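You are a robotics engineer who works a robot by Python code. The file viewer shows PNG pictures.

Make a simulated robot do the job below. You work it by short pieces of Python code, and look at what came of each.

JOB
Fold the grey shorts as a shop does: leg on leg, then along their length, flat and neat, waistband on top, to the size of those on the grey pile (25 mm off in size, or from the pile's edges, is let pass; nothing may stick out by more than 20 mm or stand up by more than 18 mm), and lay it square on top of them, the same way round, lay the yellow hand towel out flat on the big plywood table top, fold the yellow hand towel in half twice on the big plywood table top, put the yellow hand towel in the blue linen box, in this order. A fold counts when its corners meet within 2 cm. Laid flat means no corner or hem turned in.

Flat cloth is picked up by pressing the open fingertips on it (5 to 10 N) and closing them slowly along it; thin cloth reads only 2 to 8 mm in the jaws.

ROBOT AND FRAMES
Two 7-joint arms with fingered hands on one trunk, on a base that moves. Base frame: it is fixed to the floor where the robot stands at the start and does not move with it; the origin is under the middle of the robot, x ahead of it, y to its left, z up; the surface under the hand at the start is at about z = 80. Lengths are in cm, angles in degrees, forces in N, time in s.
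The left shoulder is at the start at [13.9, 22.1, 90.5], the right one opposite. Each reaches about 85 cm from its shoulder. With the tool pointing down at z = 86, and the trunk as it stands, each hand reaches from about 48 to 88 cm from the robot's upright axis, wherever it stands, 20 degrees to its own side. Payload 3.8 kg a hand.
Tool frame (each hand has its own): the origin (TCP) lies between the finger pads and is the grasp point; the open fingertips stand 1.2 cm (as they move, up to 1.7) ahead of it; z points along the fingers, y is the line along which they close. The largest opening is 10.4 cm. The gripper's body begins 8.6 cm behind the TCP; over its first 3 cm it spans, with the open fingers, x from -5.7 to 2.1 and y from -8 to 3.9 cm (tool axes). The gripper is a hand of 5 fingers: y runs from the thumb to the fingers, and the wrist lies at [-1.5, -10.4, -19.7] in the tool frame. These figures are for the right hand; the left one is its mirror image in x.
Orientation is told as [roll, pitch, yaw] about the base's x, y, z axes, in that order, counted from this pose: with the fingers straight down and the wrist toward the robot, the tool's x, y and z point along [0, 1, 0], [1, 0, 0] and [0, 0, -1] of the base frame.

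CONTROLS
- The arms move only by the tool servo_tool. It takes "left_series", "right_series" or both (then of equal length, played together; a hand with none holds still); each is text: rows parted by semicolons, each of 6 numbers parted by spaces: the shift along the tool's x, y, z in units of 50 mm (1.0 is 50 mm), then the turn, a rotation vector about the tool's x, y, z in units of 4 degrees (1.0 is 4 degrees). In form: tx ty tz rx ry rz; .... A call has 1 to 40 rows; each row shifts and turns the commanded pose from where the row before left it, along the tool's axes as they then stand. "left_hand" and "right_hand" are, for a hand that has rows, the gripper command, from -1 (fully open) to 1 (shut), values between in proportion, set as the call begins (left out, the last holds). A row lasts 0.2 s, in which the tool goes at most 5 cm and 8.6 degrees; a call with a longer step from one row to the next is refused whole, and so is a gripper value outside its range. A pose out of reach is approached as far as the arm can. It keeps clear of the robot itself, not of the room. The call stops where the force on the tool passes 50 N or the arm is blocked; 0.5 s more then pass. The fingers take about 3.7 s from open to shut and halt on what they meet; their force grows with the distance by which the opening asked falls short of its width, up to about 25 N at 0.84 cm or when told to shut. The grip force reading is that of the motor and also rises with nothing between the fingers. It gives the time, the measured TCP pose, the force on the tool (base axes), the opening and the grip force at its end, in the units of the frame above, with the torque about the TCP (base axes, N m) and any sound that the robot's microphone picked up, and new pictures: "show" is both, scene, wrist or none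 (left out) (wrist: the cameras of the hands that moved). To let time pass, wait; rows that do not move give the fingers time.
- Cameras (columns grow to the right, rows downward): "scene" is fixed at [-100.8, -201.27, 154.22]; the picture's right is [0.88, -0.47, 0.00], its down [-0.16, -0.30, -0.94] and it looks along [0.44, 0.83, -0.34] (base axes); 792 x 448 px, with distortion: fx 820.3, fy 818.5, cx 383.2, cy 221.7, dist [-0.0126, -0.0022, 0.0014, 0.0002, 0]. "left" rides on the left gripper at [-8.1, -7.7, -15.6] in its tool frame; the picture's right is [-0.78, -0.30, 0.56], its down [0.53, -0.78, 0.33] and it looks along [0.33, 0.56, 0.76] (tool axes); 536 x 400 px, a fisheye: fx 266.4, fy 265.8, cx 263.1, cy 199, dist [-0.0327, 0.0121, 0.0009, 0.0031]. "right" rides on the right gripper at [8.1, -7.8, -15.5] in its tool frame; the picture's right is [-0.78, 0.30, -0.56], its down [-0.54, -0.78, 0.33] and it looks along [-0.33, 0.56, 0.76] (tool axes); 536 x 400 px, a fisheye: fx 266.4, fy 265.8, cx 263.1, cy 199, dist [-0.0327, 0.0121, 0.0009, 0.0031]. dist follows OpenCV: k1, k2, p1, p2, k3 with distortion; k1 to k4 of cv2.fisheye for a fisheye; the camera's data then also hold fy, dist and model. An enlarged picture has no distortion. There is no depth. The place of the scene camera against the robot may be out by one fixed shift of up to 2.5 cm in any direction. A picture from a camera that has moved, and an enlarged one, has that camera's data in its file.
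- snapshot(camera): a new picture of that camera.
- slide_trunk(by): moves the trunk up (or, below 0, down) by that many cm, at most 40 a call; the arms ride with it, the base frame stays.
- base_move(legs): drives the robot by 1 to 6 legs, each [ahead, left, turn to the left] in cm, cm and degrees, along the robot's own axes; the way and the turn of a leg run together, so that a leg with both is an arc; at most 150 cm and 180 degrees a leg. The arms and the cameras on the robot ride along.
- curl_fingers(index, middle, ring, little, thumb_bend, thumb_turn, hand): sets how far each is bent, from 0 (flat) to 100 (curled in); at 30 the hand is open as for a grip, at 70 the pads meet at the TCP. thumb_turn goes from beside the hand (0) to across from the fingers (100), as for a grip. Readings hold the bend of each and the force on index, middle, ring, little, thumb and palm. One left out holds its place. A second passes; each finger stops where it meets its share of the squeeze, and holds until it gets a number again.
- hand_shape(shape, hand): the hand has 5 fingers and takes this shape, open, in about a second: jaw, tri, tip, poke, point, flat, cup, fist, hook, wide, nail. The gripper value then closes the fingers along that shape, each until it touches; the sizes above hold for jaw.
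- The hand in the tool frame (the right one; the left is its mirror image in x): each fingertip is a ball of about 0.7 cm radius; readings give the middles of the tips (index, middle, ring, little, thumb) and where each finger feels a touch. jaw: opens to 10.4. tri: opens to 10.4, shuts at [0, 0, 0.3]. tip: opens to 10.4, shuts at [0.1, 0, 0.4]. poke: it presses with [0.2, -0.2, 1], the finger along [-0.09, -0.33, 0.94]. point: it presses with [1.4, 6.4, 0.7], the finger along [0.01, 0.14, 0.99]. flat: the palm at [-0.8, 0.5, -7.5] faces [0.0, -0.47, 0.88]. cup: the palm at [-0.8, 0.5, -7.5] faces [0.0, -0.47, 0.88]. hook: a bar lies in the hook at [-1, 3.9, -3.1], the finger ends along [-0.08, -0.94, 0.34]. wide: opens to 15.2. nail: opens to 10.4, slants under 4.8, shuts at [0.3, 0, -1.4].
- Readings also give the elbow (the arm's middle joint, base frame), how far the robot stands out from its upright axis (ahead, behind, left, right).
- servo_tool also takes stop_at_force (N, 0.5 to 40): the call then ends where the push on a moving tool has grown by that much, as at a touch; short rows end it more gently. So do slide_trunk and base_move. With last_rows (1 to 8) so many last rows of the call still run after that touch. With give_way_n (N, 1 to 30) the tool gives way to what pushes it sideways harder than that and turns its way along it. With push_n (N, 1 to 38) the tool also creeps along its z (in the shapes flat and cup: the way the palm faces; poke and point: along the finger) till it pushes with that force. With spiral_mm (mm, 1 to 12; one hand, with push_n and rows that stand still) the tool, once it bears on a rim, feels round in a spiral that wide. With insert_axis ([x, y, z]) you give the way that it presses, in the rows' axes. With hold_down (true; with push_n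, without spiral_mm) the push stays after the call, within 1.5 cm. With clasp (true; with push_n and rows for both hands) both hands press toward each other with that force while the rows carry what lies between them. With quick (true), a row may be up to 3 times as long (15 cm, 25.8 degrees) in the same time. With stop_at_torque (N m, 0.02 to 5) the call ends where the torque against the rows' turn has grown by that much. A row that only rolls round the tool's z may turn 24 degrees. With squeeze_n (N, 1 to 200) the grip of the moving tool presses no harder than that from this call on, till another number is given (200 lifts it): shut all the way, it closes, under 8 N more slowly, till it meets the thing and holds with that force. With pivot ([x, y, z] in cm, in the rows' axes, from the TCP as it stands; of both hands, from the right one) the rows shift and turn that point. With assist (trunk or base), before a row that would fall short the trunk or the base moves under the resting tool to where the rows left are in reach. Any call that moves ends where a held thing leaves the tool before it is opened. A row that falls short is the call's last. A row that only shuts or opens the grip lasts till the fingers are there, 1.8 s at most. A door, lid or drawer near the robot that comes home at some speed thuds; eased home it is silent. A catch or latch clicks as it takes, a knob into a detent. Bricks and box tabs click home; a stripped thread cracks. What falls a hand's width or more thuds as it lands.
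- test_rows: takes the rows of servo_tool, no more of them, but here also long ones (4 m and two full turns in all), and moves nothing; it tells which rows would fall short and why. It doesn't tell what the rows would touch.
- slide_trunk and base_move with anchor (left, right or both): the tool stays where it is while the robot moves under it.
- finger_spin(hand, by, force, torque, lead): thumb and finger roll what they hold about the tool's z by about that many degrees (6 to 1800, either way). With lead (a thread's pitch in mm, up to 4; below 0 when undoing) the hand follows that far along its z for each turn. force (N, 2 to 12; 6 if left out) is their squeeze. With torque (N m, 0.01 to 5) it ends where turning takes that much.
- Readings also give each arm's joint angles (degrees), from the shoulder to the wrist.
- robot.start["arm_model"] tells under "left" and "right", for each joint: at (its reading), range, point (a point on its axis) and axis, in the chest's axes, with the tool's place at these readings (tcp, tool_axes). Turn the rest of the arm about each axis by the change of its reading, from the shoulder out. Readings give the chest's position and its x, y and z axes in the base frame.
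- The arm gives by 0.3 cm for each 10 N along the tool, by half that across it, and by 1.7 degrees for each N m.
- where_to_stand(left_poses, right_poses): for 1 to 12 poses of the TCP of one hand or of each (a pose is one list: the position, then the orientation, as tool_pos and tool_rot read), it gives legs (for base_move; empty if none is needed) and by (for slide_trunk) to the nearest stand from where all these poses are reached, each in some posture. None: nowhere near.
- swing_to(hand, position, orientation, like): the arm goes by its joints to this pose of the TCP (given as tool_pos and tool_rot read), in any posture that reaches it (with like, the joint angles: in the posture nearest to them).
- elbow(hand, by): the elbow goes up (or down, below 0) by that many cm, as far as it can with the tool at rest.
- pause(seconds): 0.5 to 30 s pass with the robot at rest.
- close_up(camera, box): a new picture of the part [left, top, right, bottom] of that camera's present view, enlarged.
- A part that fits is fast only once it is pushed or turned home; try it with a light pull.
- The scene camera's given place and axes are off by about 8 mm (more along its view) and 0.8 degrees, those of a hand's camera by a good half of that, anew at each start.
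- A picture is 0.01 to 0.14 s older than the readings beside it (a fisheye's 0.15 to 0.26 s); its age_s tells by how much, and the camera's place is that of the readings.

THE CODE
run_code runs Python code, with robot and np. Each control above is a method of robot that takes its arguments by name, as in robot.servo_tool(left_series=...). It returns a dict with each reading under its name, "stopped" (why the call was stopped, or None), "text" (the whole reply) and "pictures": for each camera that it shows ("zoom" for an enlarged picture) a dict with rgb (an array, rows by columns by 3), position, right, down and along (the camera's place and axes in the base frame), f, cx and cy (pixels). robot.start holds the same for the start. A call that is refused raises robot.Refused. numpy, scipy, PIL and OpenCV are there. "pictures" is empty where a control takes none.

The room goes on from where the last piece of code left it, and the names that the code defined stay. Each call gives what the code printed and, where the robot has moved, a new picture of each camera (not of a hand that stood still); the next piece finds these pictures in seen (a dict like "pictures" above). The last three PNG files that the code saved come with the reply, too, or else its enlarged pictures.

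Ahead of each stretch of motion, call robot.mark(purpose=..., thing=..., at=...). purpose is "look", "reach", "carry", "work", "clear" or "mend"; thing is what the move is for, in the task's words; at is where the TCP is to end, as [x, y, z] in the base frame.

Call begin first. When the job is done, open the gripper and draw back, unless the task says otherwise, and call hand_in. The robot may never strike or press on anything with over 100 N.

Request:
begin()

```text
The code runs in /workdir/runs/start0.
time_s: 0.0
left_tool_pos: [45.75, 18.52, 108.7]
left_tool_rot: [0.2, -0.5, -0.2]
left_force: [0.0, 0.0, 0.0]
left_ft_torque: [0.0, 0.0, 0.0]
left_width: 10.38
left_finger_force: 0.0
left_shape: jaw
left_bend: [30.0, 30.0, 30.0, 30.0, 30.0, 97.0]
left_finger forces: [0.1, 0.0, 0.0, 0.1, 0.0, 0.0]
left_fingertips: [[-0.61, 5.8, 0.26], [1.15, 5.89, 0.38], [2.84, 6.04, 0.02], [4.27, 5.77, -1.91], [-0.01, -5.91, 0.18]]
left_joint angles: [159.4, 49.8, -66.9, 102.7, 99.3, -115.2, 55.3]
left_elbow: [28.71, 42.6, 105.39]
right_tool_pos: [53.89, -25.43, 107.85]
right_tool_rot: [0.0, -0.1, 0.4]
right_force: [0.0, 0.0, 0.0]
right_ft_torque: [0.0, 0.0, 0.0]
right_width: 10.38
right_finger_force: 0.1
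right_shape: jaw
right_bend: [30.0, 30.0, 30.0, 30.0, 30.0, 97.0]
right_finger forces: [0.0, 0.0, 0.0, 0.1, 0.0, 0.1]
right_fingertips: [[0.58, 5.79, 0.34], [-1.13, 5.93, 0.36], [-2.81, 5.92, 0.01], [-4.33, 5.72, -1.93], [0.01, -5.94, 0.21]]
right_joint angles: [158.2, 53.9, -75.8, 91.4, 92.9, -107.0, 37.9]
right_elbow: [28.19, -43.99, 103.79]
trunk travel left (down, up): [-2.6, 43.0]
robot x, y, heading: [-0.06, 0.06, 0.0]
stands out: [61.0, 32.0, 50.0, 51.0]
chest position: [10.39, 0.01, 92.34]
chest axes: [[0.8876, 0.0, -0.4606], [0.0, 1.0, 0.0], [0.4606, 0.0, 0.8876]]
at 0 s; pictures: scene, right, left
```

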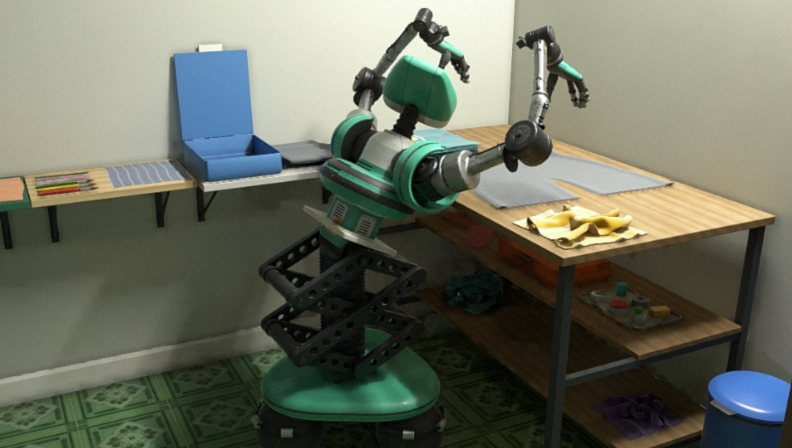

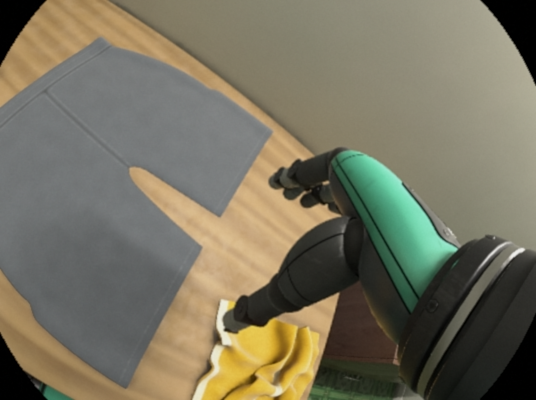

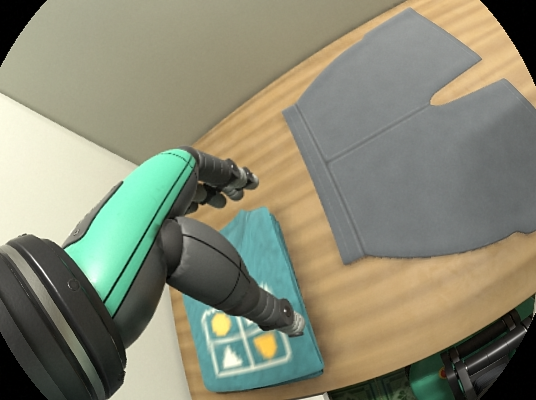

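```python
import numpy as np, cv2, json
from PIL import Image
S=robot.start
print(S.keys())
for k,v in S['pictures'].items():
    print(k,{a:(b if a!='rgb' else b.shape) for a,b in v.items()})
print(S['arm_model'])
z1=robot.close_up(camera='scene',box=[150,30,370,210])
z2=robot.close_up(camera='scene',box=[400,110,790,290])
z3=robot.close_up(camera='scene',box=[260,125,360,185])
print(z1['text'])
for n,z in (('z1',z1),('z2',z2),('z3',z3)):
    p=z['pictures']['zoom']; print({a:(b if a!='rgb' else b.shape) for a,b in p.items()})
    Image.fromarray(p['rgb']).save(n+'.png')
```

```text
dict_keys(['stopped', 'text', 'time_s', 'left_tool_pos', 'left_tool_rot', 'left_force', 'left_ft_torque', 'left_width', 'left_finger_force', 'left_shape', 'left_bend', 'left_finger forces', 'left_fingertips', 'left_joint angles', 'left_elbow', 'right_tool_pos', 'right_tool_rot', 'right_force', 'right_ft_torque', 'right_width', 'right_finger_force', 'right_shape', 'right_bend', 'right_finger forces', 'right_fingertips', 'right_joint angles', 'right_elbow', 'trunk travel left (down, up)', 'robot x, y, heading', 'stands out', 'chest position', 'chest axes', 'pictures', 'arm_model'])
scene {'position': array([-100.8 , -201.27,  154.22]), 'right': array([ 0.8837, -0.4681,  0.    ]), 'down': array([-0.1581, -0.2985, -0.9412]), 'along': array([ 0.4406,  0.8317, -0.3378]), 'f': 820.3, 'cx': 383.2, 'cy': 221.7, 'fy': 818.5, 'dist': array([-0.0126, -0.0022,  0.0014,  0.0002,  0.    ]), 'model': 'radial', 'age_s': 0.031, 'rgb': (448, 792, 3)}
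right {'position': array([ 46.09, -17.34, 123.51]), 'right': array([ 0.2998, -0.7737,  0.5582]), 'down': array([-0.7722, -0.5404, -0.3342]), 'along': array([ 0.5602, -0.3309, -0.7594]), 'f': 266.4, 'cx': 263.1, 'cy': 199.0, 'fy': 265.8, 'dist': array([-0.0327,  0.0121,  0.0009,  0.0031]), 'model': 'fisheye', 'age_s': 0.17, 'rgb': (400, 536, 3)}
left {'position': array([ 37.87,  10.23, 124.1 ]), 'right': array([-0.2932, -0.7732, -0.5623]), 'down': array([-0.7722,  0.5383, -0.3376]), 'along': array([ 0.5638,  0.3353, -0.7548]), 'f': 266.4, 'cx': 263.1, 'cy': 199.0, 'fy': 265.8, 'dist': array([-0.0327,  0.0121,  0.0009,  0.0031]), 'model': 'fisheye', 'age_s': 0.174, 'rgb': (400, 536, 3)}
{'left': {'at': [159.36, 49.77, -66.87, 102.67, 99.26, -115.16, 55.3], 'range': [[-66.0, 170.0], [-23.0, 147.0], [-147.0, 147.0], [2.0, 144.0], [-164.0, 164.0], [-115.0, 115.0], [-172.0, 172.0]], 'point': [[3.95, 15.21, 0.01], [3.95, 22.11, 0.01], [5.95, 28.8, 5.31], [10.24, 42.65, 20.02], [9.06, 36.63, 29.03], [5.33, 19.96, 43.38], [10.31, 19.97, 41.05]], 'axis': [[0.0, -1.0, 0.0], [-0.936, 0.0, 0.3521], [-0.2274, -0.7634, -0.6045], [0.9663, -0.2538, -0.0431], [0.1675, 0.747, -0.6434], [-0.3485, -0.5656, -0.7474], [-0.9059, -0.0014, 0.4234]], 'slides': [False, False, False, False, False, False, False], 'tcp': [23.8, 18.51, 30.85], 'tool_axes': [[0.0007, 1.0, 0.0046], [0.8834, -0.0028, 0.4687], [0.4687, 0.0038, -0.8833]]}, 'right': {'at': [158.24, 53.89, -75.83, 91.39, 92.88, -106.95, 37.88], 'range': [[-66.0, 170.0], [-23.0, 147.0], [-147.0, 147.0], [2.0, 144.0], [-164.0, 164.0], [-115.0, 115.0], [-172.0, 172.0]], 'point': [[3.95, -15.21, 0.01], [3.95, -22.11, 0.01], [5.87, -29.19, 4.81], [10.51, -44.01, 18.42], [11.76, -40.16, 28.54], [13.04, -26.98, 46.49], [18.01, -26.96, 44.13]], 'axis':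 [[0.0, -1.0, 0.0], [0.9289, 0.0, -0.3703], [0.2182, -0.8079, 0.5474], [-0.9739, -0.1443, 0.1754], [0.0574, 0.5909, 0.8047], [0.2684, -0.7855, 0.5576], [0.9031, 0.0037, -0.4294]], 'slides': [False, False, False, False, False, False, False], 'tcp': [31.42, -25.42, 33.83], 'tool_axes': [[-0.006, 1.0, -0.004], [0.8864, 0.0072, 0.4628], [0.4628, -0.0008, -0.8865]]}}
2.47 times; it has an f, cx and cy of its own
{'position': array([-100.8 , -201.27,  154.22]), 'right': array([ 0.8837, -0.4681,  0.    ]), 'down': array([-0.1581, -0.2985, -0.9412]), 'along': array([ 0.4406,  0.8317, -0.3378]), 'f': 2025.5, 'cx': 700.9, 'cy': 476.0, 'age_s': 0.031, 'rgb': (447, 792, 3)}
{'position': array([-100.8 , -201.27,  154.22]), 'right': array([ 0.8837, -0.4681,  0.    ]), 'down': array([-0.1581, -0.2985, -0.9412]), 'along': array([ 0.4406,  0.8317, -0.3378]), 'f': 1659.8, 'cx': -34.1, 'cy': 268.2, 'age_s': 0.031, 'rgb': (447, 792, 3)}
{'position': array([-100.8 , -201.27,  154.22]), 'right': array([ 0.8837, -0.4681,  0.    ]), 'down': array([-0.1581, -0.2985, -0.9412]), 'along': array([ 0.4406,  0.8317, -0.3378]), 'f': 6087.9, 'cx': 939.6, 'cy': 720.0, 'age_s': 0.031, 'rgb': (447, 792, 3)}
at 0 s; pictures: z1.png, z2.png, z3.png
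```

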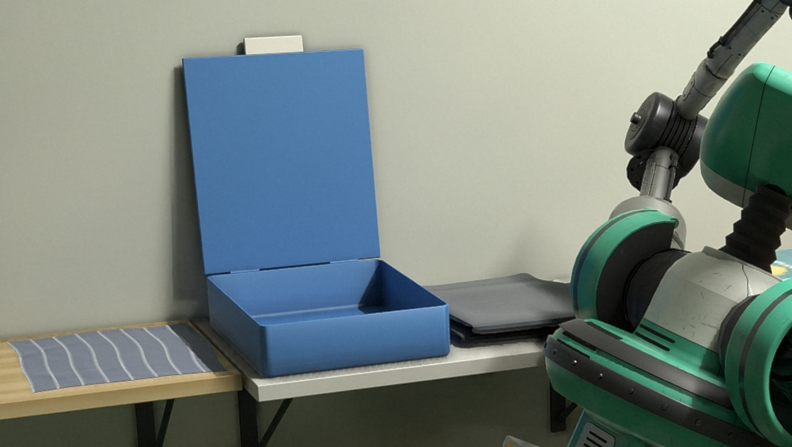

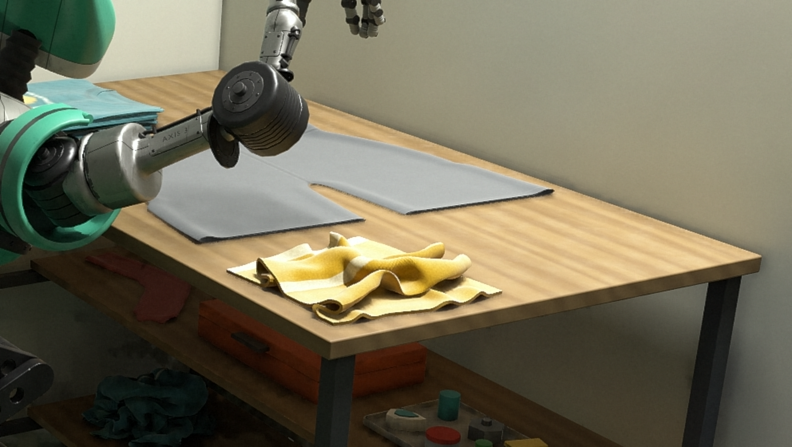

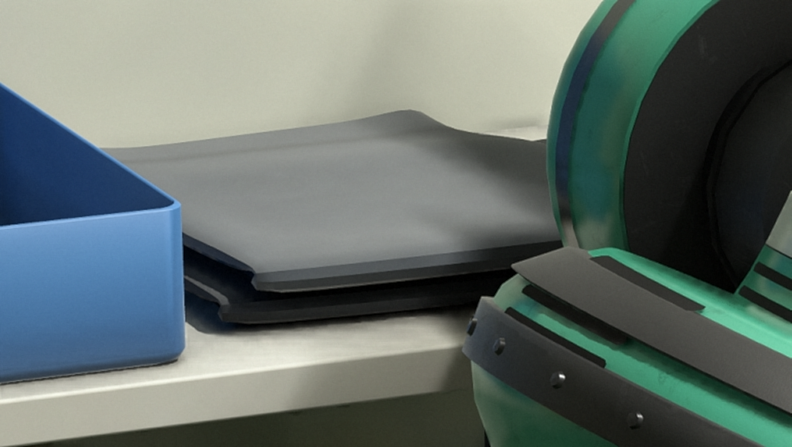

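```python
from scipy.spatial.transform import Rotation as Rot
def proj(p,P):
    P=np.atleast_2d(np.asarray(P,float)); d=P-np.array(p['position'])
    c=np.stack([d@np.array(p['right']),d@np.array(p['down']),d@np.array(p['along'])],-1)
    m=p.get('model'); fx=p['f']; fy=p.get('fy',fx)
    if m=='fisheye':
        r=np.hypot(c[:,0],c[:,1]); th=np.arctan2(r,c[:,2]); k=p['dist']
        td=th*(1+k[0]*th**2+k[1]*th**4+k[2]*th**6+k[3]*th**8); s=td/np.maximum(r,1e-9)
        u=c[:,0]*s; v=c[:,1]*s
        bad=th>1.35
    else:
        u=c[:,0]/c[:,2]; v=c[:,1]/c[:,2]; bad=c[:,2]<=0
        if m=='radial':
            k1,k2,p1,p2,k3=p['dist']; r2=u*u+v*v; g=1+k1*r2+k2*r2*r2+k3*r2**3
            bad=bad|(r2>1)
            u,v=u*g+2*p1*u*v+p2*(r2+2*u*u), v*g+p1*(r2+2*v*v)+2*p2*u*v
    o=np.stack([u*fx+p['cx'],v*fy+p['cy']],-1); o[bad]=-1000
    return o
def ray(p,uv):
    m=p.get('model'); fx=p['f']; fy=p.get('fy',fx)
    u=(uv[0]-p['cx'])/fx; v=(uv[1]-p['cy'])/fy
    if m=='fisheye':
        td=np.hypot(u,v); th=td; k=p['dist']
        for i in range(20): th=td/(1+k[0]*th**2+k[1]*th**4+k[2]*th**6+k[3]*th**8)
        c=np.array([u/max(td,1e-9)*np.sin(th),v/max(td,1e-9)*np.sin(th),np.cos(th)])
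    else:
        if m=='radial':
            q=cv2.undistortPoints(np.array([[[u,v]]],float),np.eye(3),np.array(p['dist'],float))[0,0]; u,v=q
        c=np.array([u,v,1.]); c/=np.linalg.norm(c)
    return c[0]*np.array(p['right'])+c[1]*np.array(p['down'])+c[2]*np.array(p['along'])
def onz(p,uv,z):
    d=ray(p,uv); o=np.array(p['position']); return o+d*(z-o[2])/d[2]
def tri(obs):
    A=np.zeros((3,3)); b=np.zeros(3)
    for p,uv in obs:
        d=ray(p,uv); M=np.eye(3)-np.outer(d,d); A+=M; b+=M@np.array(p['position'])
    X=np.linalg.solve(A,b)
    return X,[round(float(np.linalg.norm(np.cross(X-np.array(p['position']),ray(p,uv)))),2) for p,uv in obs]
def ortho(p,xr,yr,z,s=8,grid=10,name=None,pts=None):
    # up = +x, left = +y
    xs=np.arange(xr[1],xr[0],-1/s); ys=np.arange(yr[1],yr[0],-1/s)
    Y,X=np.meshgrid(ys,xs); P=np.stack([X.ravel(),Y.ravel(),np.full(X.size,z)],-1)
    uv=proj(p,P).reshape(X.shape+(2,)).astype(np.float32)
    im=cv2.remap(np.ascontiguousarray(p['rgb']),uv[...,0],uv[...,1],cv2.INTER_CUBIC)
    raw=im.copy()
    if grid:
        ov=im.copy()
        for x in np.arange(np.ceil(xr[0]/grid)*grid,xr[1],grid):
            r=int(round((xr[1]-x)*s)); cv2.line(ov,(0,r),(im.shape[1],r),(255,255,255),1); cv2.putText(im,'%g'%x,(2,r-2),0,0.4,(255,0,0),1); cv2.putText(ov,'%g'%x,(2,r-2),0,0.4,(255,0,0),1)
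        for y in np.arange(np.ceil(yr[0]/grid)*grid,yr[1],grid):
            c=int(round((yr[1]-y)*s)); cv2.line(ov,(c,0),(c,im.shape[0]),(255,255,255),1); cv2.putText(im,'%g'%y,(c+2,12),0,0.4,(255,0,0),1); cv2.putText(ov,'%g'%y,(c+2,12),0,0.4,(255,0,0),1)
        im=cv2.addWeighted(im,0.75,ov,0.25,0)
    if pts is not None:
        for q in pts: cv2.circle(im,(int(round((yr[1]-q[1])*s)),int(round((xr[1]-q[0])*s))),3,(255,0,255),-1)
    if name: Image.fromarray(im).save(name)
    return raw
P0=S['pictures']
ortho(P0['left'],(25,120),(-75,75),80,7,name='a.png')
ortho(P0['right'],(25,120),(-75,75),80,7,name='b.png')
ortho(P0['scene'],(-60,120),(-75,110),80,5,name='c.png')
sc=P0['scene'];L=P0['left'];R=P0['right']
print(tri([(L,(284,111)),(R,(102,37))]))
print(tri([(L,(410,8)),(R,(272,131)),(sc,(672,183))]))
print(tri([(L,(481,59)),(R,(220,217)),(sc,(600,195))]))
print(tri([(L,(505,80)),(R,(202,247)),(sc,(579,197))]))
print(tri([(L,(431,103)),(R,(130,168))]))
print(tri([(R,(126,387)),(sc,(498,209))]))
```

```text
(array([86.55924092, 15.43750928, 83.26515635]), [0.35, 0.35])
(array([ 92.16079975, -30.17999696,  82.37496293]), [0.84, 1.74, 2.55])
(array([ 66.32187239, -27.98199606,  81.29998337]), [1.0, 1.86, 2.83])
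(array([ 59.24740321, -27.27162179,  81.33493704]), [0.88, 2.16, 2.94])
(array([ 65.7915474 , -10.62506068,  81.8662052 ]), [0.33, 0.33])
(array([ 31.65028868, -25.02455267,  79.50800559]), [2.32, 2.32])
at 0 s; pictures: a.png, b.png, c.png
```

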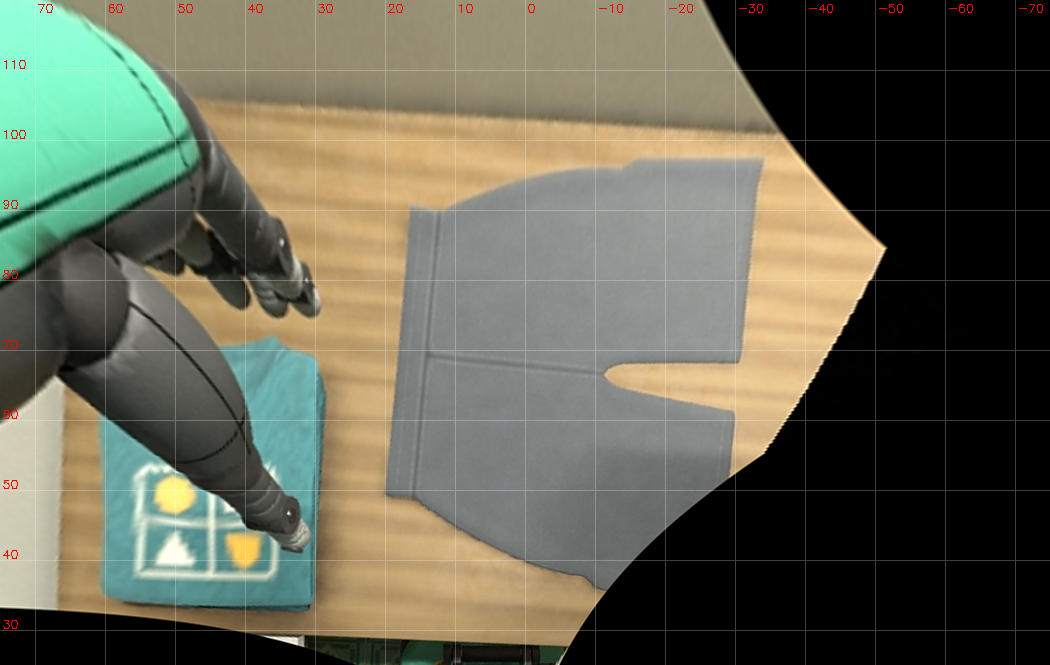

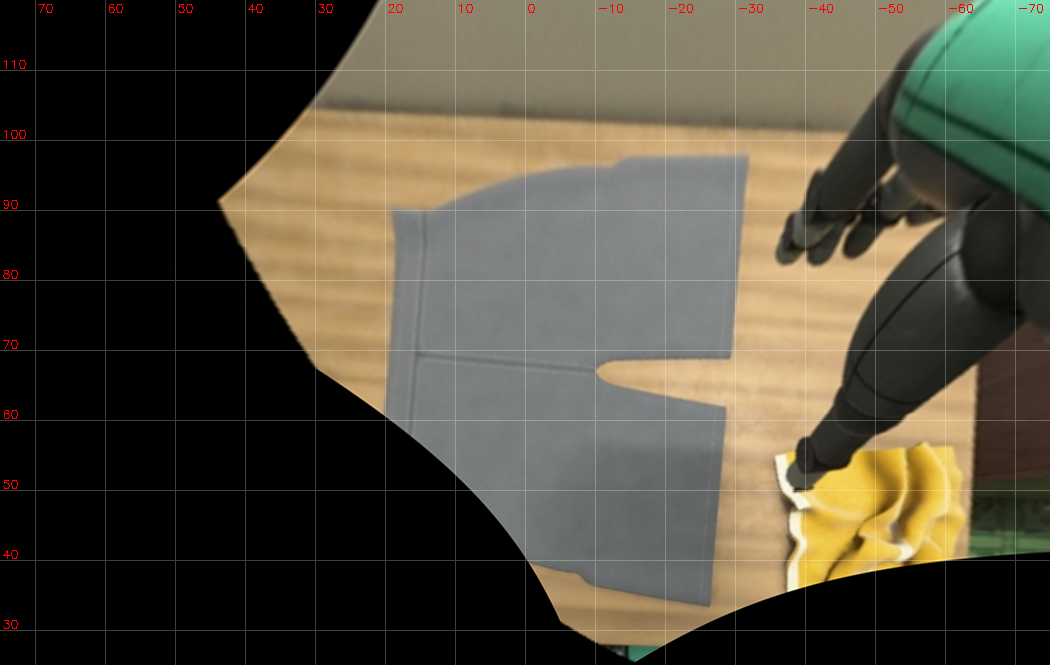

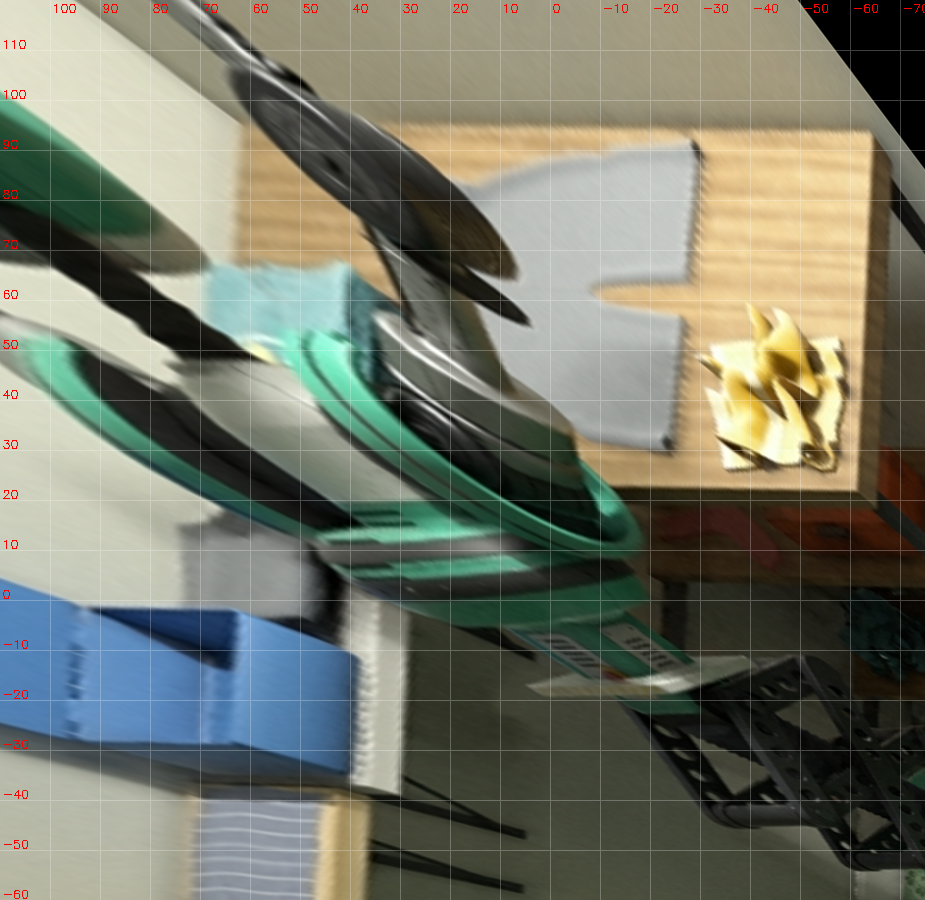

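```python
def zoom(cam,box,name=None,gain=None):
    p=robot.close_up(camera=cam,box=[int(b) for b in box])['pictures']['zoom']
    im=p['rgb']
    if gain: im=np.clip((im.astype(float)-gain[0])*255/(gain[1]-gain[0]),0,255).astype(np.uint8)
    if name: Image.fromarray(im).save(name)
    return p
zp=zoom('scene',[265,130,345,175],'a.png',(10,170))
zh=zoom('scene',[465,170,605,250],'b.png')
zt=zoom('scene',[505,185,655,270],'c.png')
```

```text
at 0 s; pictures: a.png, b.png, c.png
```

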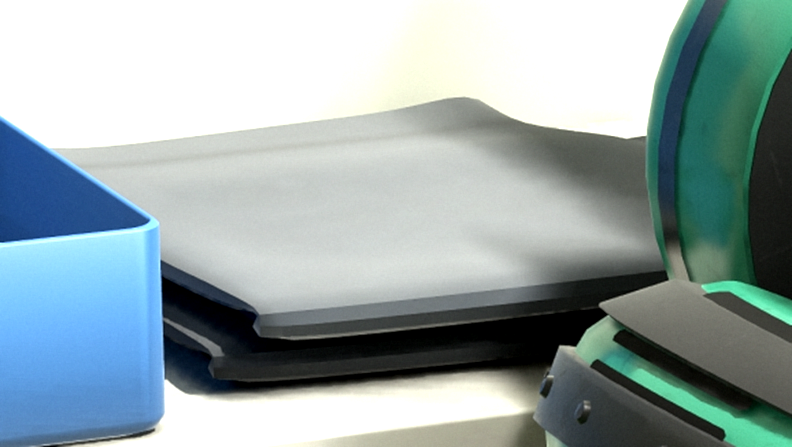

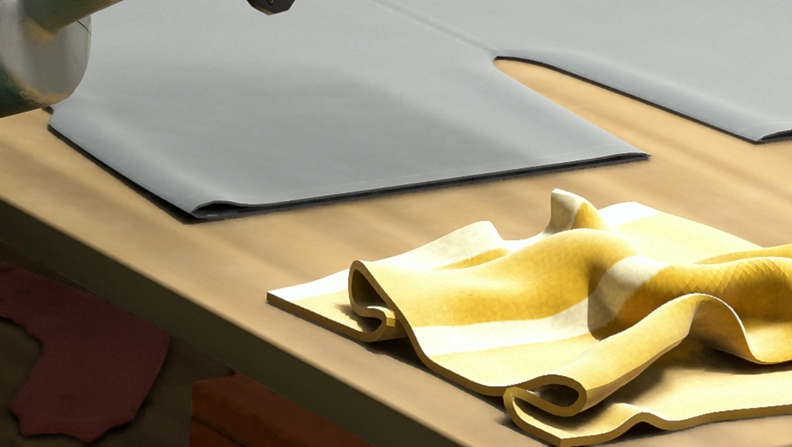

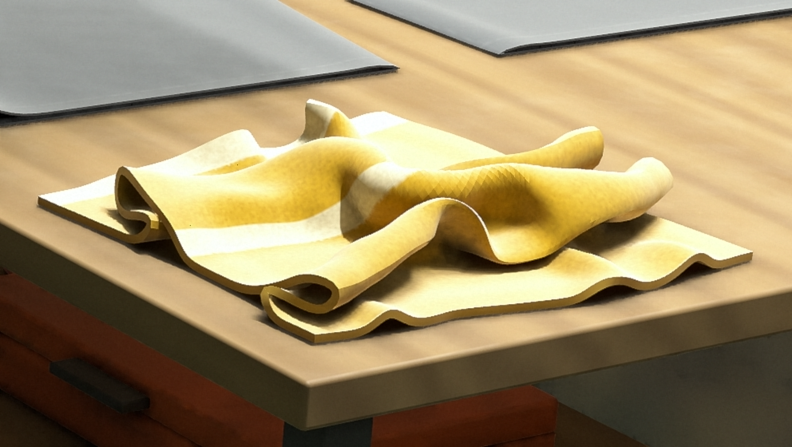

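```python
for nm,l,r in [('far',[[87,14,81,0,0,0]],[[94,-28,81,0,0,0]]),
               ('far tilt',[[87,14,81,0,-15,0]],[[94,-28,81,0,-15,0]]),
               ('far tilt+',[[87,14,81,0,15,0]],[[94,-28,81,0,15,0]]),
               ('near',[[52,17,81,0,0,0]],[[36,-23,81,0,0,0]]),
               ('both',[[52,17,81,0,0,0],[87,14,81,0,0,0]],[[36,-23,81,0,0,0],[94,-28,81,0,0,0]])]:
    try:
        w=robot.where_to_stand(left_poses=l,right_poses=r); print(nm,w['text'])
    except Exception as e: print(nm,e)
print(robot.test_rows(right_series='-0.5 8 5.3 0 0 0')['text'])
print(robot.test_rows(right_series='-0.5 7 5.3 0 0 0')['text'])
print(robot.test_rows(right_series='0.4 -3.5 5.3 0 0 0')['text'])
z=zoom('scene',[230,200,560,448],'a.png')
z=zoom('scene',[400,180,792,448],'b.png')
```

```text
far legs: [[15.0, -7.5, 0.0], [0.0, 0.0, 15.0]]
by: 10.0
far tilt legs: [[15.0, -7.5, 0.0]]
by: 10.0
far tilt+ legs: None
by: None
near legs: []
by: 20.0
both legs: None
by: None
right hand would fall short: row 1 (row 1: the arm is stretched; short by 12.0 cm and 0.0 degrees; no clear posture reaches the last pose from here; it does with the base 20.0 cm ahead and 0.0 to the left; with assist the robot looks for a place from which the rows are in reach)
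right fingertips at the last pose, as now bent (base frame): [[99.7, -27.0, 81.2], [99.9, -28.7, 81.1], [99.9, -30.4, 81.5], [99.7, -31.9, 83.4], [88.0, -27.7, 81.3]]
right hand would fall short: row 1 (row 1: the arm is stretched; short by 5.2 cm and 0.0 degrees; no clear posture reaches the last pose from here; it does with the base 10.0 cm ahead and 0.0 to the left; it does with the tool turned by [0.0, -30.0, 0.0] degrees about the base axes; with assist the robot looks for a place from which the rows are in reach)
right fingertips at the last pose, as now bent (base frame): [[94.7, -27.1, 81.2], [94.9, -28.7, 81.1], [94.9, -30.4, 81.5], [94.7, -31.9, 83.4], [83.0, -27.7, 81.3]]
right hand would fall short: row 1 (row 1: joint 4 at its end (1 is at the shoulder); short by 9.1 cm and 0.0 degrees; the last pose is in reach with the trunk moved by 20.0 cm; with assist the robot looks for a place from which the rows are in reach)
right fingertips at the last pose, as now bent (base frame): [[42.2, -22.9, 81.1], [42.3, -24.6, 81.0], [42.3, -26.3, 81.4], [42.1, -27.8, 83.3], [30.5, -23.6, 81.1]]
at 0 s; pictures: scene, a.png, b.png
```

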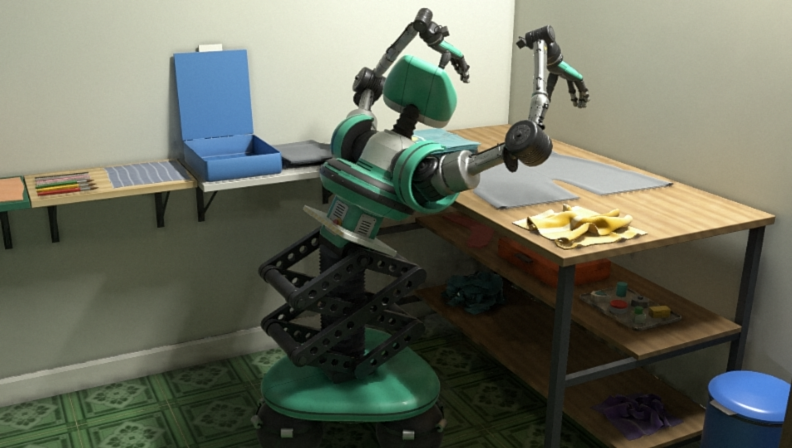

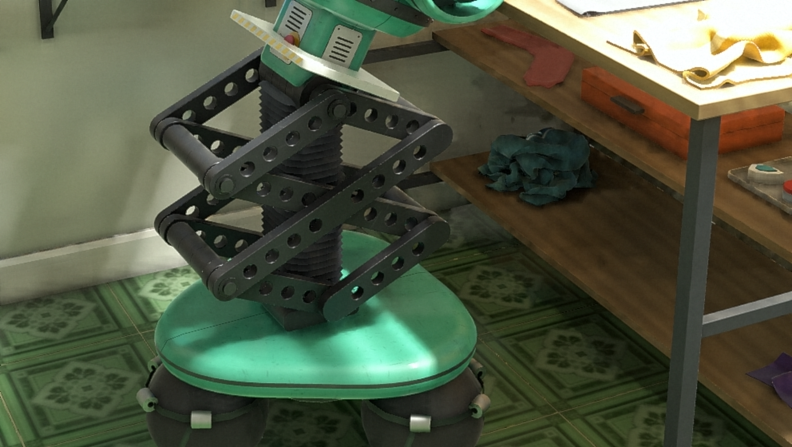

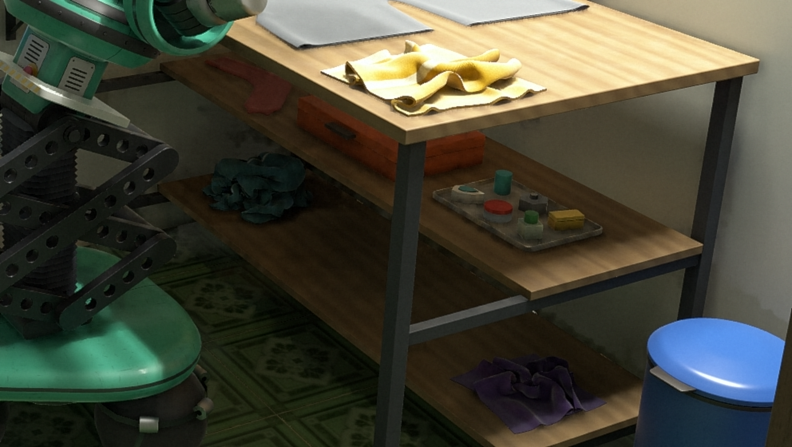

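```python
def ony(p,uv,y):
    d=ray(p,uv); o=np.array(p['position']); return o+d*(y-o[1])/d[1]
def onx(p,uv,x):
    d=ray(p,uv); o=np.array(p['position']); return o+d*(x-o[0])/d[0]
np.set_printoptions(precision=2,suppress=True,linewidth=160)
za=zoom('scene',[230,200,560,448]); zb=zoom('scene',[400,180,792,448])
print('scissor front',ony(za,(452,135),-10),'back',ony(za,(208,180),-10),'plate',ony(za,(398,97),-12))
print('base front',ony(za,(478,335),-12))
print('mid shelf front corner',ony(zb,(531,292),-58),'low shelf',ony(zb,(160,185),62))
print('table corner',onz(zb,(405,131),80),onz(zb,(759,61),80))
zl=zoom('left',[270,0,536,280],'a.png'); zr=zoom('right',[0,20,300,400],'b.png')
zc=zoom('scene',[300,0,620,240],'c.png')
```

```text
scissor front [ 14.93 -10.    57.34] back [-28.05 -10.    58.66] plate [  3.63 -12.    66.93]
base front [ 19.77 -12.    19.36]
mid shelf front corner [ 54.38 -58.    43.74] low shelf [53.44 62.   14.81]
table corner [ 21.66 -61.48  80.  ] [ 92.76 -64.88  80.  ]
at 0 s; pictures: a.png, b.png, c.png
```

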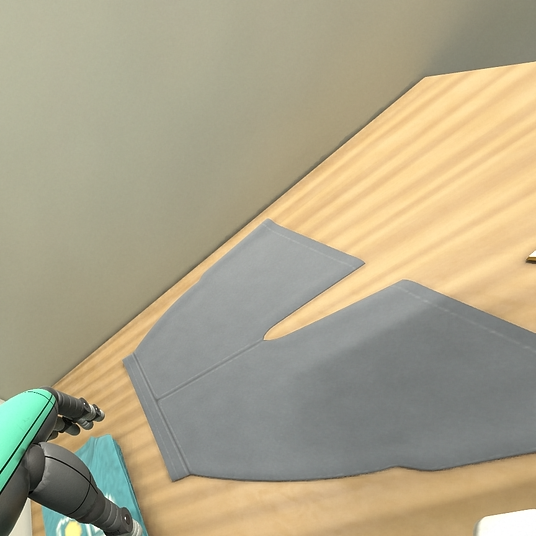

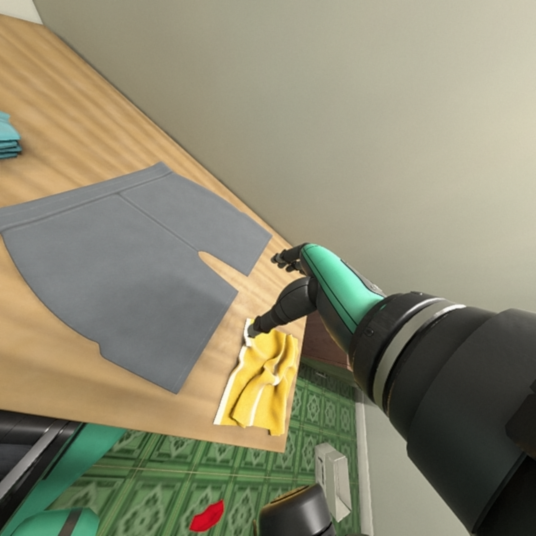

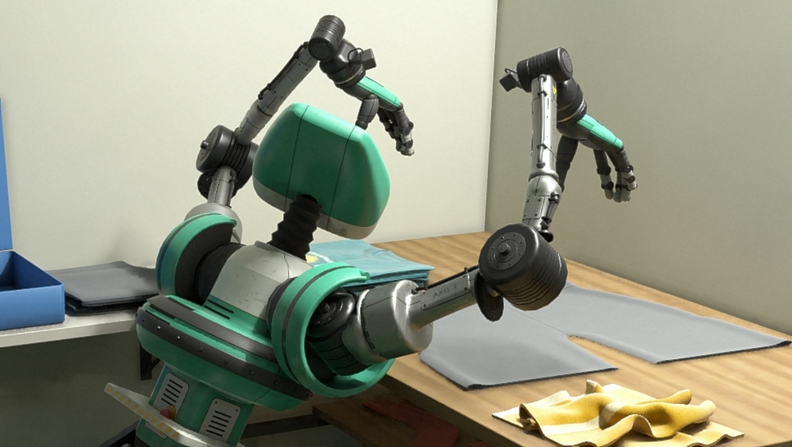

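```python
zq=zoom('left',[100,300,420,400],'a.png')
print({a:(b if a!='rgb' else b.shape) for a,b in zq.items()})
zl=zoom('left',[280,10,536,270]); zr=zoom('right',[0,30,280,390])
ortho(zl,(25,105),(-40,30),80.5,11,name='b.png')
ortho(zr,(20,105),(-70,30),80.5,10,name='c.png')
```

```text
{'position': array([ 37.87,  10.23, 124.1 ]), 'right': array([-0.29, -0.77, -0.56]), 'down': array([-0.77,  0.54, -0.34]), 'along': array([ 0.56,  0.34, -0.75]), 'f': 287.6, 'cx': 275.3, 'cy': 40.0, 'age_s': 0.174, 'rgb': (536, 536, 3)}
at 0 s; pictures: a.png, b.png, c.png
```

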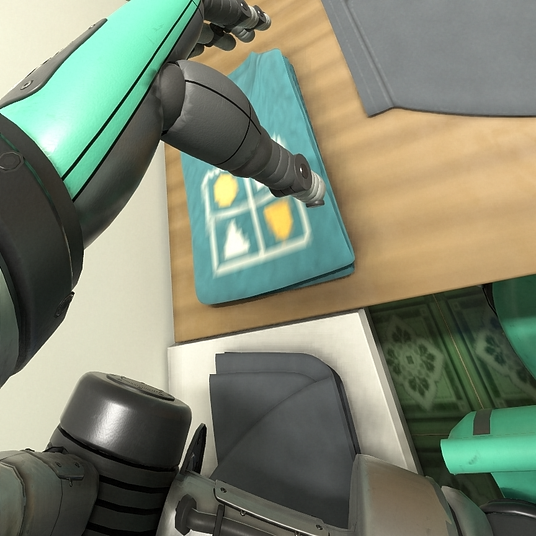

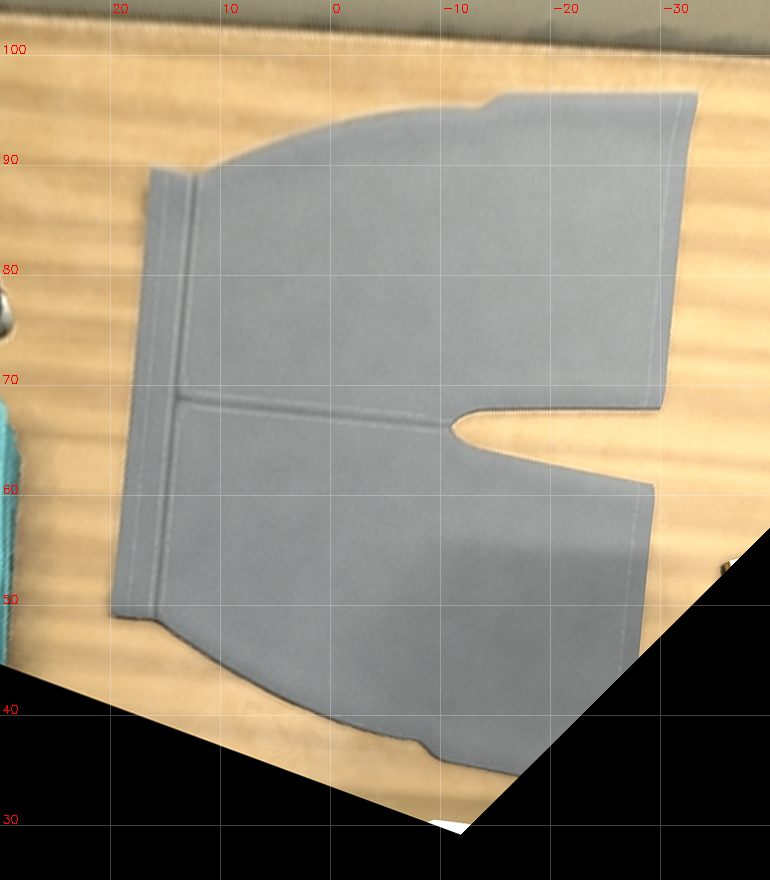

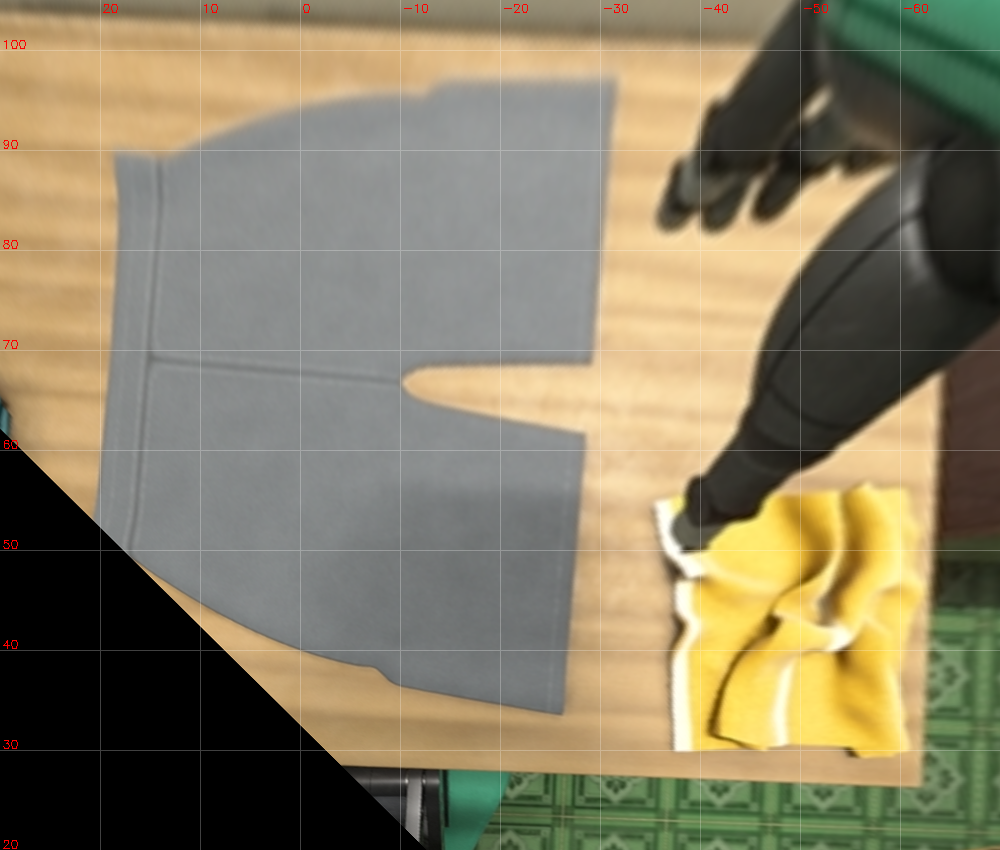

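```python
zq2=zoom('left',[200,340,400,400],'c.png')
ortho(zq,(-15,45),(25,75),82,14,grid=5,name='a.png')
# joint fit of the table plane from both hand cameras
def o2w(c,r,xr,yr,s,z): return np.array([xr[1]-r/s,yr[1]-c/s,z])
Lp={'wf':(151,167),'hfo':(698,92),'hfi':(662,408),'hni':(654,486),'cr':(451,427),'wb':(177,399)}
Rp={'wf':(114,152),'hfo':(618,78),'hfi':(591,364),'hni':(585,434),'cr':(402,382),'wb':(150,358)}
for k in Lp:
    a=proj(zl,o2w(*Lp[k],(25,105),(-40,30),11,80.5))[0]; b=proj(zr,o2w(*Rp[k],(20,105),(-70,30),10,80.5))[0]
    print(k,tri([(zl,a),(zr,b)]))
```

```text
wf (array([86.45, 15.9 , 83.56]), [0.17, 0.17])
hfo (array([ 93.36, -30.82,  83.33]), [0.31, 0.31])
hfi (array([ 67.22, -28.66,  82.23]), [0.43, 0.43])
hni (array([ 60.6 , -28.2 ,  81.91]), [0.48, 0.48])
cr (array([ 65.89, -10.48,  81.6 ]), [0.35, 0.35])
wb (array([68.2 , 13.88, 81.75]), [0.29, 0.29])
at 0 s; pictures: c.png, a.png
```

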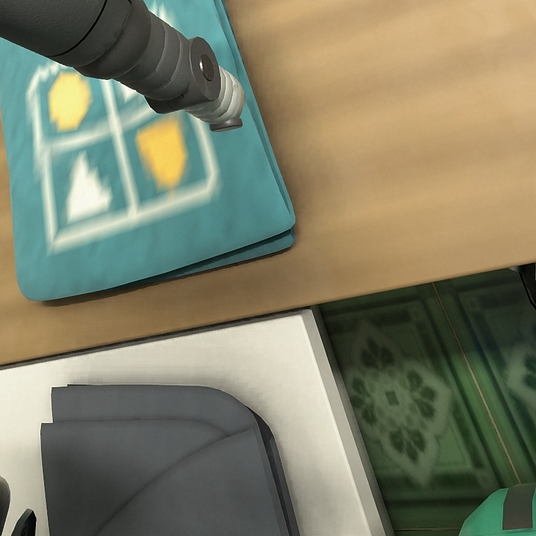

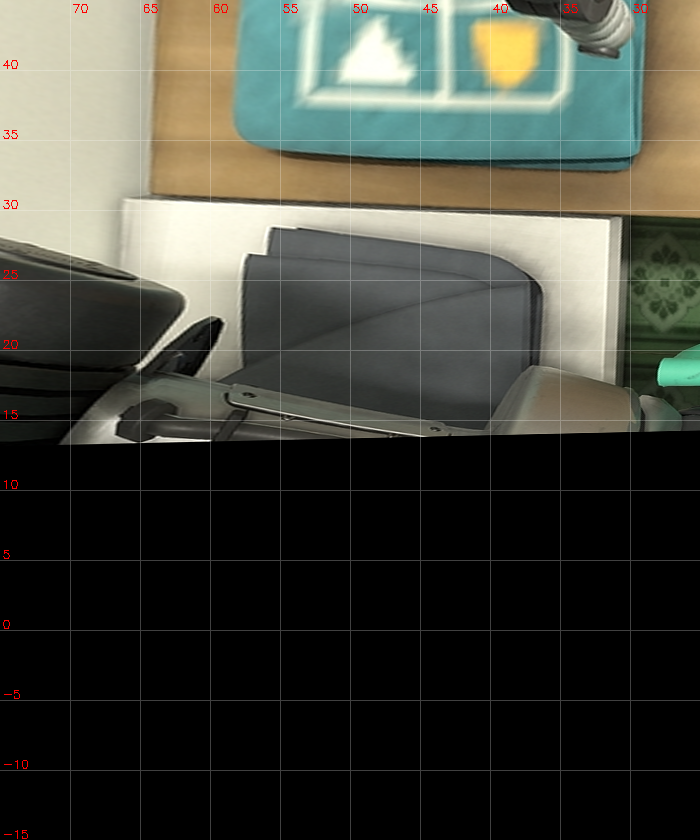

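```python
R0=np.array([[0,1,0],[1,0,0],[0,0,-1.]]).T
def RM(rpy): return Rot.from_euler('xyz',rpy,degrees=True).as_matrix()@R0
def RPY(M): return Rot.from_matrix(M@R0.T).as_euler('xyz',degrees=True)
ST=dict(S); LOG=[]
def upd(r,show=True):
    global ST
    for k,v in r.items():
        if k not in('pictures','text'): ST[k]=v
    if show:
        print('t',r.get('time_s'),'stopped:',r.get('stopped'))
        for h in('left','right'):
            if h+'_tool_pos' in r:
                print(' ',h,r[h+'_tool_pos'],r[h+'_tool_rot'],'F',r[h+'_force'],'w',r[h+'_width'],'grip',r[h+'_finger_force'],'ff',r[h+'_finger forces'],'\n     q',r[h+'_joint angles'],'elb',r[h+'_elbow'])
        print('  base',r.get('robot x, y, heading'),'chest',r.get('chest position'),'trunk',r.get('trunk travel left (down, up)'))
        extra=[l for l in r['text'].split('\n') if not l.startswith(('left_','right_','time_s','trunk travel','robot x','stands out','chest '))]
        if extra: print('  ',extra)
    return r
def pose(h): return np.array(ST[h+'_tool_pos'],float),RM(ST[h+'_tool_rot'])
def rows_from(p,M,path):
    out=[]
    for q,N in path:
        t=M.T@(np.array(q,float)-p)/5; w=np.degrees(Rot.from_matrix(M.T@N).as_rotvec())/4
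        out.append(' '.join('%.4f'%v for v in list(t)+list(w))); p,M=np.array(q,float),N
    return '; '.join(out)
from scipy.spatial.transform import Slerp
from scipy.interpolate import PchipInterpolator
def plan(wp,step=3.0,rstep=6.0,n=None,ease=True,start=None):
    # wp: hand -> list of (pos, rpy or matrix); the same count for both hands; smooth path through them
    P={};Q={}
    for h,l in wp.items():
        p,M=pose(h) if start is None else start[h]
        P[h]=np.array([p]+[np.array(a,float) for a,b in l]); Q[h]=Rot.from_matrix([M]+[(RM(b) if np.ndim(b)==1 else b) for a,b in l])
    seg=np.max([np.maximum(np.linalg.norm(np.diff(P[h],axis=0),axis=1)/step,np.degrees((Q[h][:-1].inv()*Q[h][1:]).magnitude())/rstep) for h in wp],axis=0)+1e-3
    s=np.r_[0,np.cumsum(seg)]
    if n is None: n=int(np.ceil(s[-1]*(1.15 if ease else 1)))+(1 if ease else 0)
    if ease and n>3:
        v=np.minimum(1,np.minimum(np.arange(1,n+1),np.arange(n,0,-1))/min(3,n/2)); u=np.cumsum(v)/v.sum()
    else: u=np.arange(1,n+1)/n
    u=np.minimum(u*s[-1],s[-1])
    return {h:list(zip(PchipInterpolator(s,P[h])(u),Slerp(s,Q[h])(u).as_matrix())) for h in wp}
def run(paths,hold=0,test=False,show=True,**kw):
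    a={}
    for h,pa in paths.items():
        pa=list(pa)+[pa[-1]]*hold
        a[h+'_series']=rows_from(*pose(h),pa)
    if test:
        r=robot.test_rows(**a); print(r['text']); return r
    return upd(robot.servo_tool(**a,**kw),show)
def gv(w): return float(np.clip(1-w/5.2,-1,1))
def still(n): return '; '.join(['0 0 0 0 0 0']*n)
robot.mark(purpose='reach',thing='grey shorts',at=[36,-22,81])
r=upd(robot.slide_trunk(by=20,anchor='both'))
print(r['chest axes'],r['stands out'])
```

```text
t 3.6 stopped: None
  left [45.77, 18.51, 108.58] [0.2, -0.4, -0.3] F [0.0, -0.1, -0.2] w 10.38 grip 0.1 ff [0.1, 0.0, 0.0, 0.0, 0.0, 0.1] 
     q [122.1, 65.5, -89.7, 127.1, 78.3, -83.9, 61.9] elb [18.58, 47.49, 120.7]
  right [53.92, -25.41, 107.72] [0.0, 0.0, 0.4] F [0.0, 0.2, 0.0] w 10.38 grip 0.0 ff [0.0, 0.0, 0.1, 0.0, 0.0, 0.0] 
     q [122.2, 65.6, -96.6, 109.5, 78.7, -74.4, 45.4] elb [18.58, -47.51, 120.38]
  base [-0.05, 0.06, 0.0] chest [1.16, 0.0, 115.22] trunk [-22.6, 23.0]
[[0.99, 0.0, -0.1413], [0.0, 1.0, 0.0], [0.1413, 0.0, 0.99]] [61.0, 32.0, 54.0, 54.0]
at 4 s; pictures: scene
```

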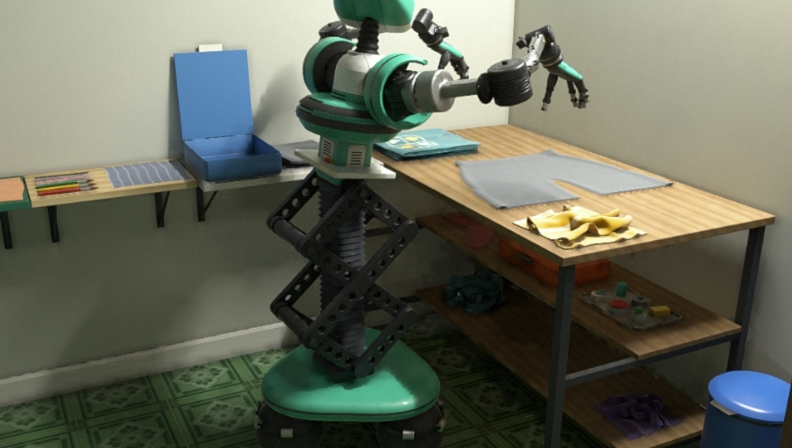

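```python
AM=S['arm_model']
from scipy.optimize import least_squares
def fk(h,q,pts=False):
    m=AM[h]; T=np.eye(4); PT=[]
    for i in range(7):
        a=np.array(m['axis'][i],float); a/=np.linalg.norm(a); p=np.array(m['point'][i],float)
        PT.append(T[:3,:3]@p+T[:3,3])
        Ri=Rot.from_rotvec(a*np.radians(q[i]-m['at'][i])).as_matrix(); A=np.eye(4); A[:3,:3]=Ri; A[:3,3]=p-Ri@p; T=T@A
    p=T[:3,:3]@np.array(m['tcp'])+T[:3,3]; M=T[:3,:3]@np.array(m['tool_axes']).T
    return (p,M,np.array(PT)) if pts else (p,M)
def chest(base=None,loc=(1.16,115.22,8.12)):
    b=ST['robot x, y, heading'] if base is None else base
    Rz=Rot.from_euler('z',b[2],degrees=True).as_matrix()
    return np.array([b[0],b[1],0])+Rz@np.array([loc[0],0,loc[1]]),Rz@Rot.from_euler('y',loc[2],degrees=True).as_matrix()
def ik(h,p,M,ch,q0=None):
    c,C=ch; pl=C.T@(np.array(p,float)-c); Ml=C.T@(RM(M) if np.ndim(M)==1 else M)
    rg=np.array(AM[h]['range'],float); q0=np.clip(ST[h+'_joint angles'] if q0 is None else q0,rg[:,0]+1,rg[:,1]-1)
    mid=rg.mean(1); half=(rg[:,1]-rg[:,0])/2
    def f(q):
        a,B=fk(h,q); return np.r_[a-pl,30*Rot.from_matrix(B@Ml.T).as_rotvec(),0.05*((q-mid)/half)**3,0.0005*(q-q0)]
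    r=least_squares(f,q0,bounds=(rg[:,0],rg[:,1])); _,_,PT=fk(h,r.x,True)
    return np.round(r.x),round(float(np.linalg.norm(r.fun[:6])),2),c+C@PT[3],c+C@PT[5]
p,M=fk('right',ST['right_joint angles']); c,C=chest(); print(c+C@p)
sc1=zoom('scene',[440,130,690,230]); 
pa=plan({'left':[([51.9,16.8,87],[0,0,-5])],'right':[([37.1,-23.3,87],[0,0,-8])]},step=3.2)
run(pa,test=True)
r=run(pa,left_hand=gv(4.5),right_hand=gv(4.5),hold=2)
print(r['left_fingertips'],r['right_fingertips'])
```

```text
[ 53.83 -25.32 107.73]
right hand would fall short: row 9, 10, 11 (row 9: joint 4 at its end (1 is at the shoulder); short by 1.9 cm and 1.0 degrees; the last pose is in reach with the trunk moved by 5.0 cm; with assist the robot looks for a place from which the rows are in reach)
left fingertips at the last pose, as now bent (base frame): [[57.6, 15.7, 86.9], [57.9, 17.4, 86.8], [58.1, 19.1, 87.2], [57.9, 20.6, 89.1], [46.0, 17.3, 87.0]]
right fingertips at the last pose, as now bent (base frame): [[42.9, -23.5, 86.9], [42.8, -25.2, 86.8], [42.5, -26.9, 87.2], [42.1, -28.4, 89.1], [31.2, -22.5, 86.9]]
t 6.0 stopped: None
  left [51.17, 17.04, 89.48] [0.0, -0.1, -4.4] F [0.2, 0.0, -0.1] w 4.47 grip 0.0 ff [0.0, 0.0, 0.0, 0.0, 0.0, 0.1] 
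     q [101.7, 59.6, -103.9, 119.7, 51.7, -61.6, 67.7] elb [22.29, 45.8, 115.31]
  right [40.24, -23.71, 90.81] [0.1, -0.1, -6.4] F [0.0, 0.2, 0.2] w 4.53 grip 0.0 ff [0.1, 0.0, 0.1, 0.1, 0.0, 0.0] 
     q [104.7, 84.0, -107.0, 143.8, 46.2, -70.7, 75.0] elb [10.89, -50.87, 114.7]
  base [-0.06, 0.06, 0.0] chest [1.02, 0.02, 115.4] trunk [-22.6, 23.0]
   ['right hand out of reach, approached as far as the arm can: row 9 (row 9: joint 4 at its end (1 is at the shoulder); short by 1.9 cm and 1.0 degrees)', "left joints allow a turn about the tool's z of: [210.0, -120.0]", "right joints allow a turn about the tool's z of: [90.0, -240.0]"]
[[-0.62, 2.87, 0.32], [1.1, 2.95, 0.43], [2.7, 3.02, 0.02], [4.25, 3.21, -1.26], [-0.02, -3.05, 0.32]] [[0.63, 2.94, 0.42], [-1.04, 3.1, 0.36], [-2.71, 2.93, -0.01], [-4.29, 3.18, -1.17], [0.04, -3.02, 0.23]]
at 6 s; pictures: scene, right, left, 030_zoom.png
```

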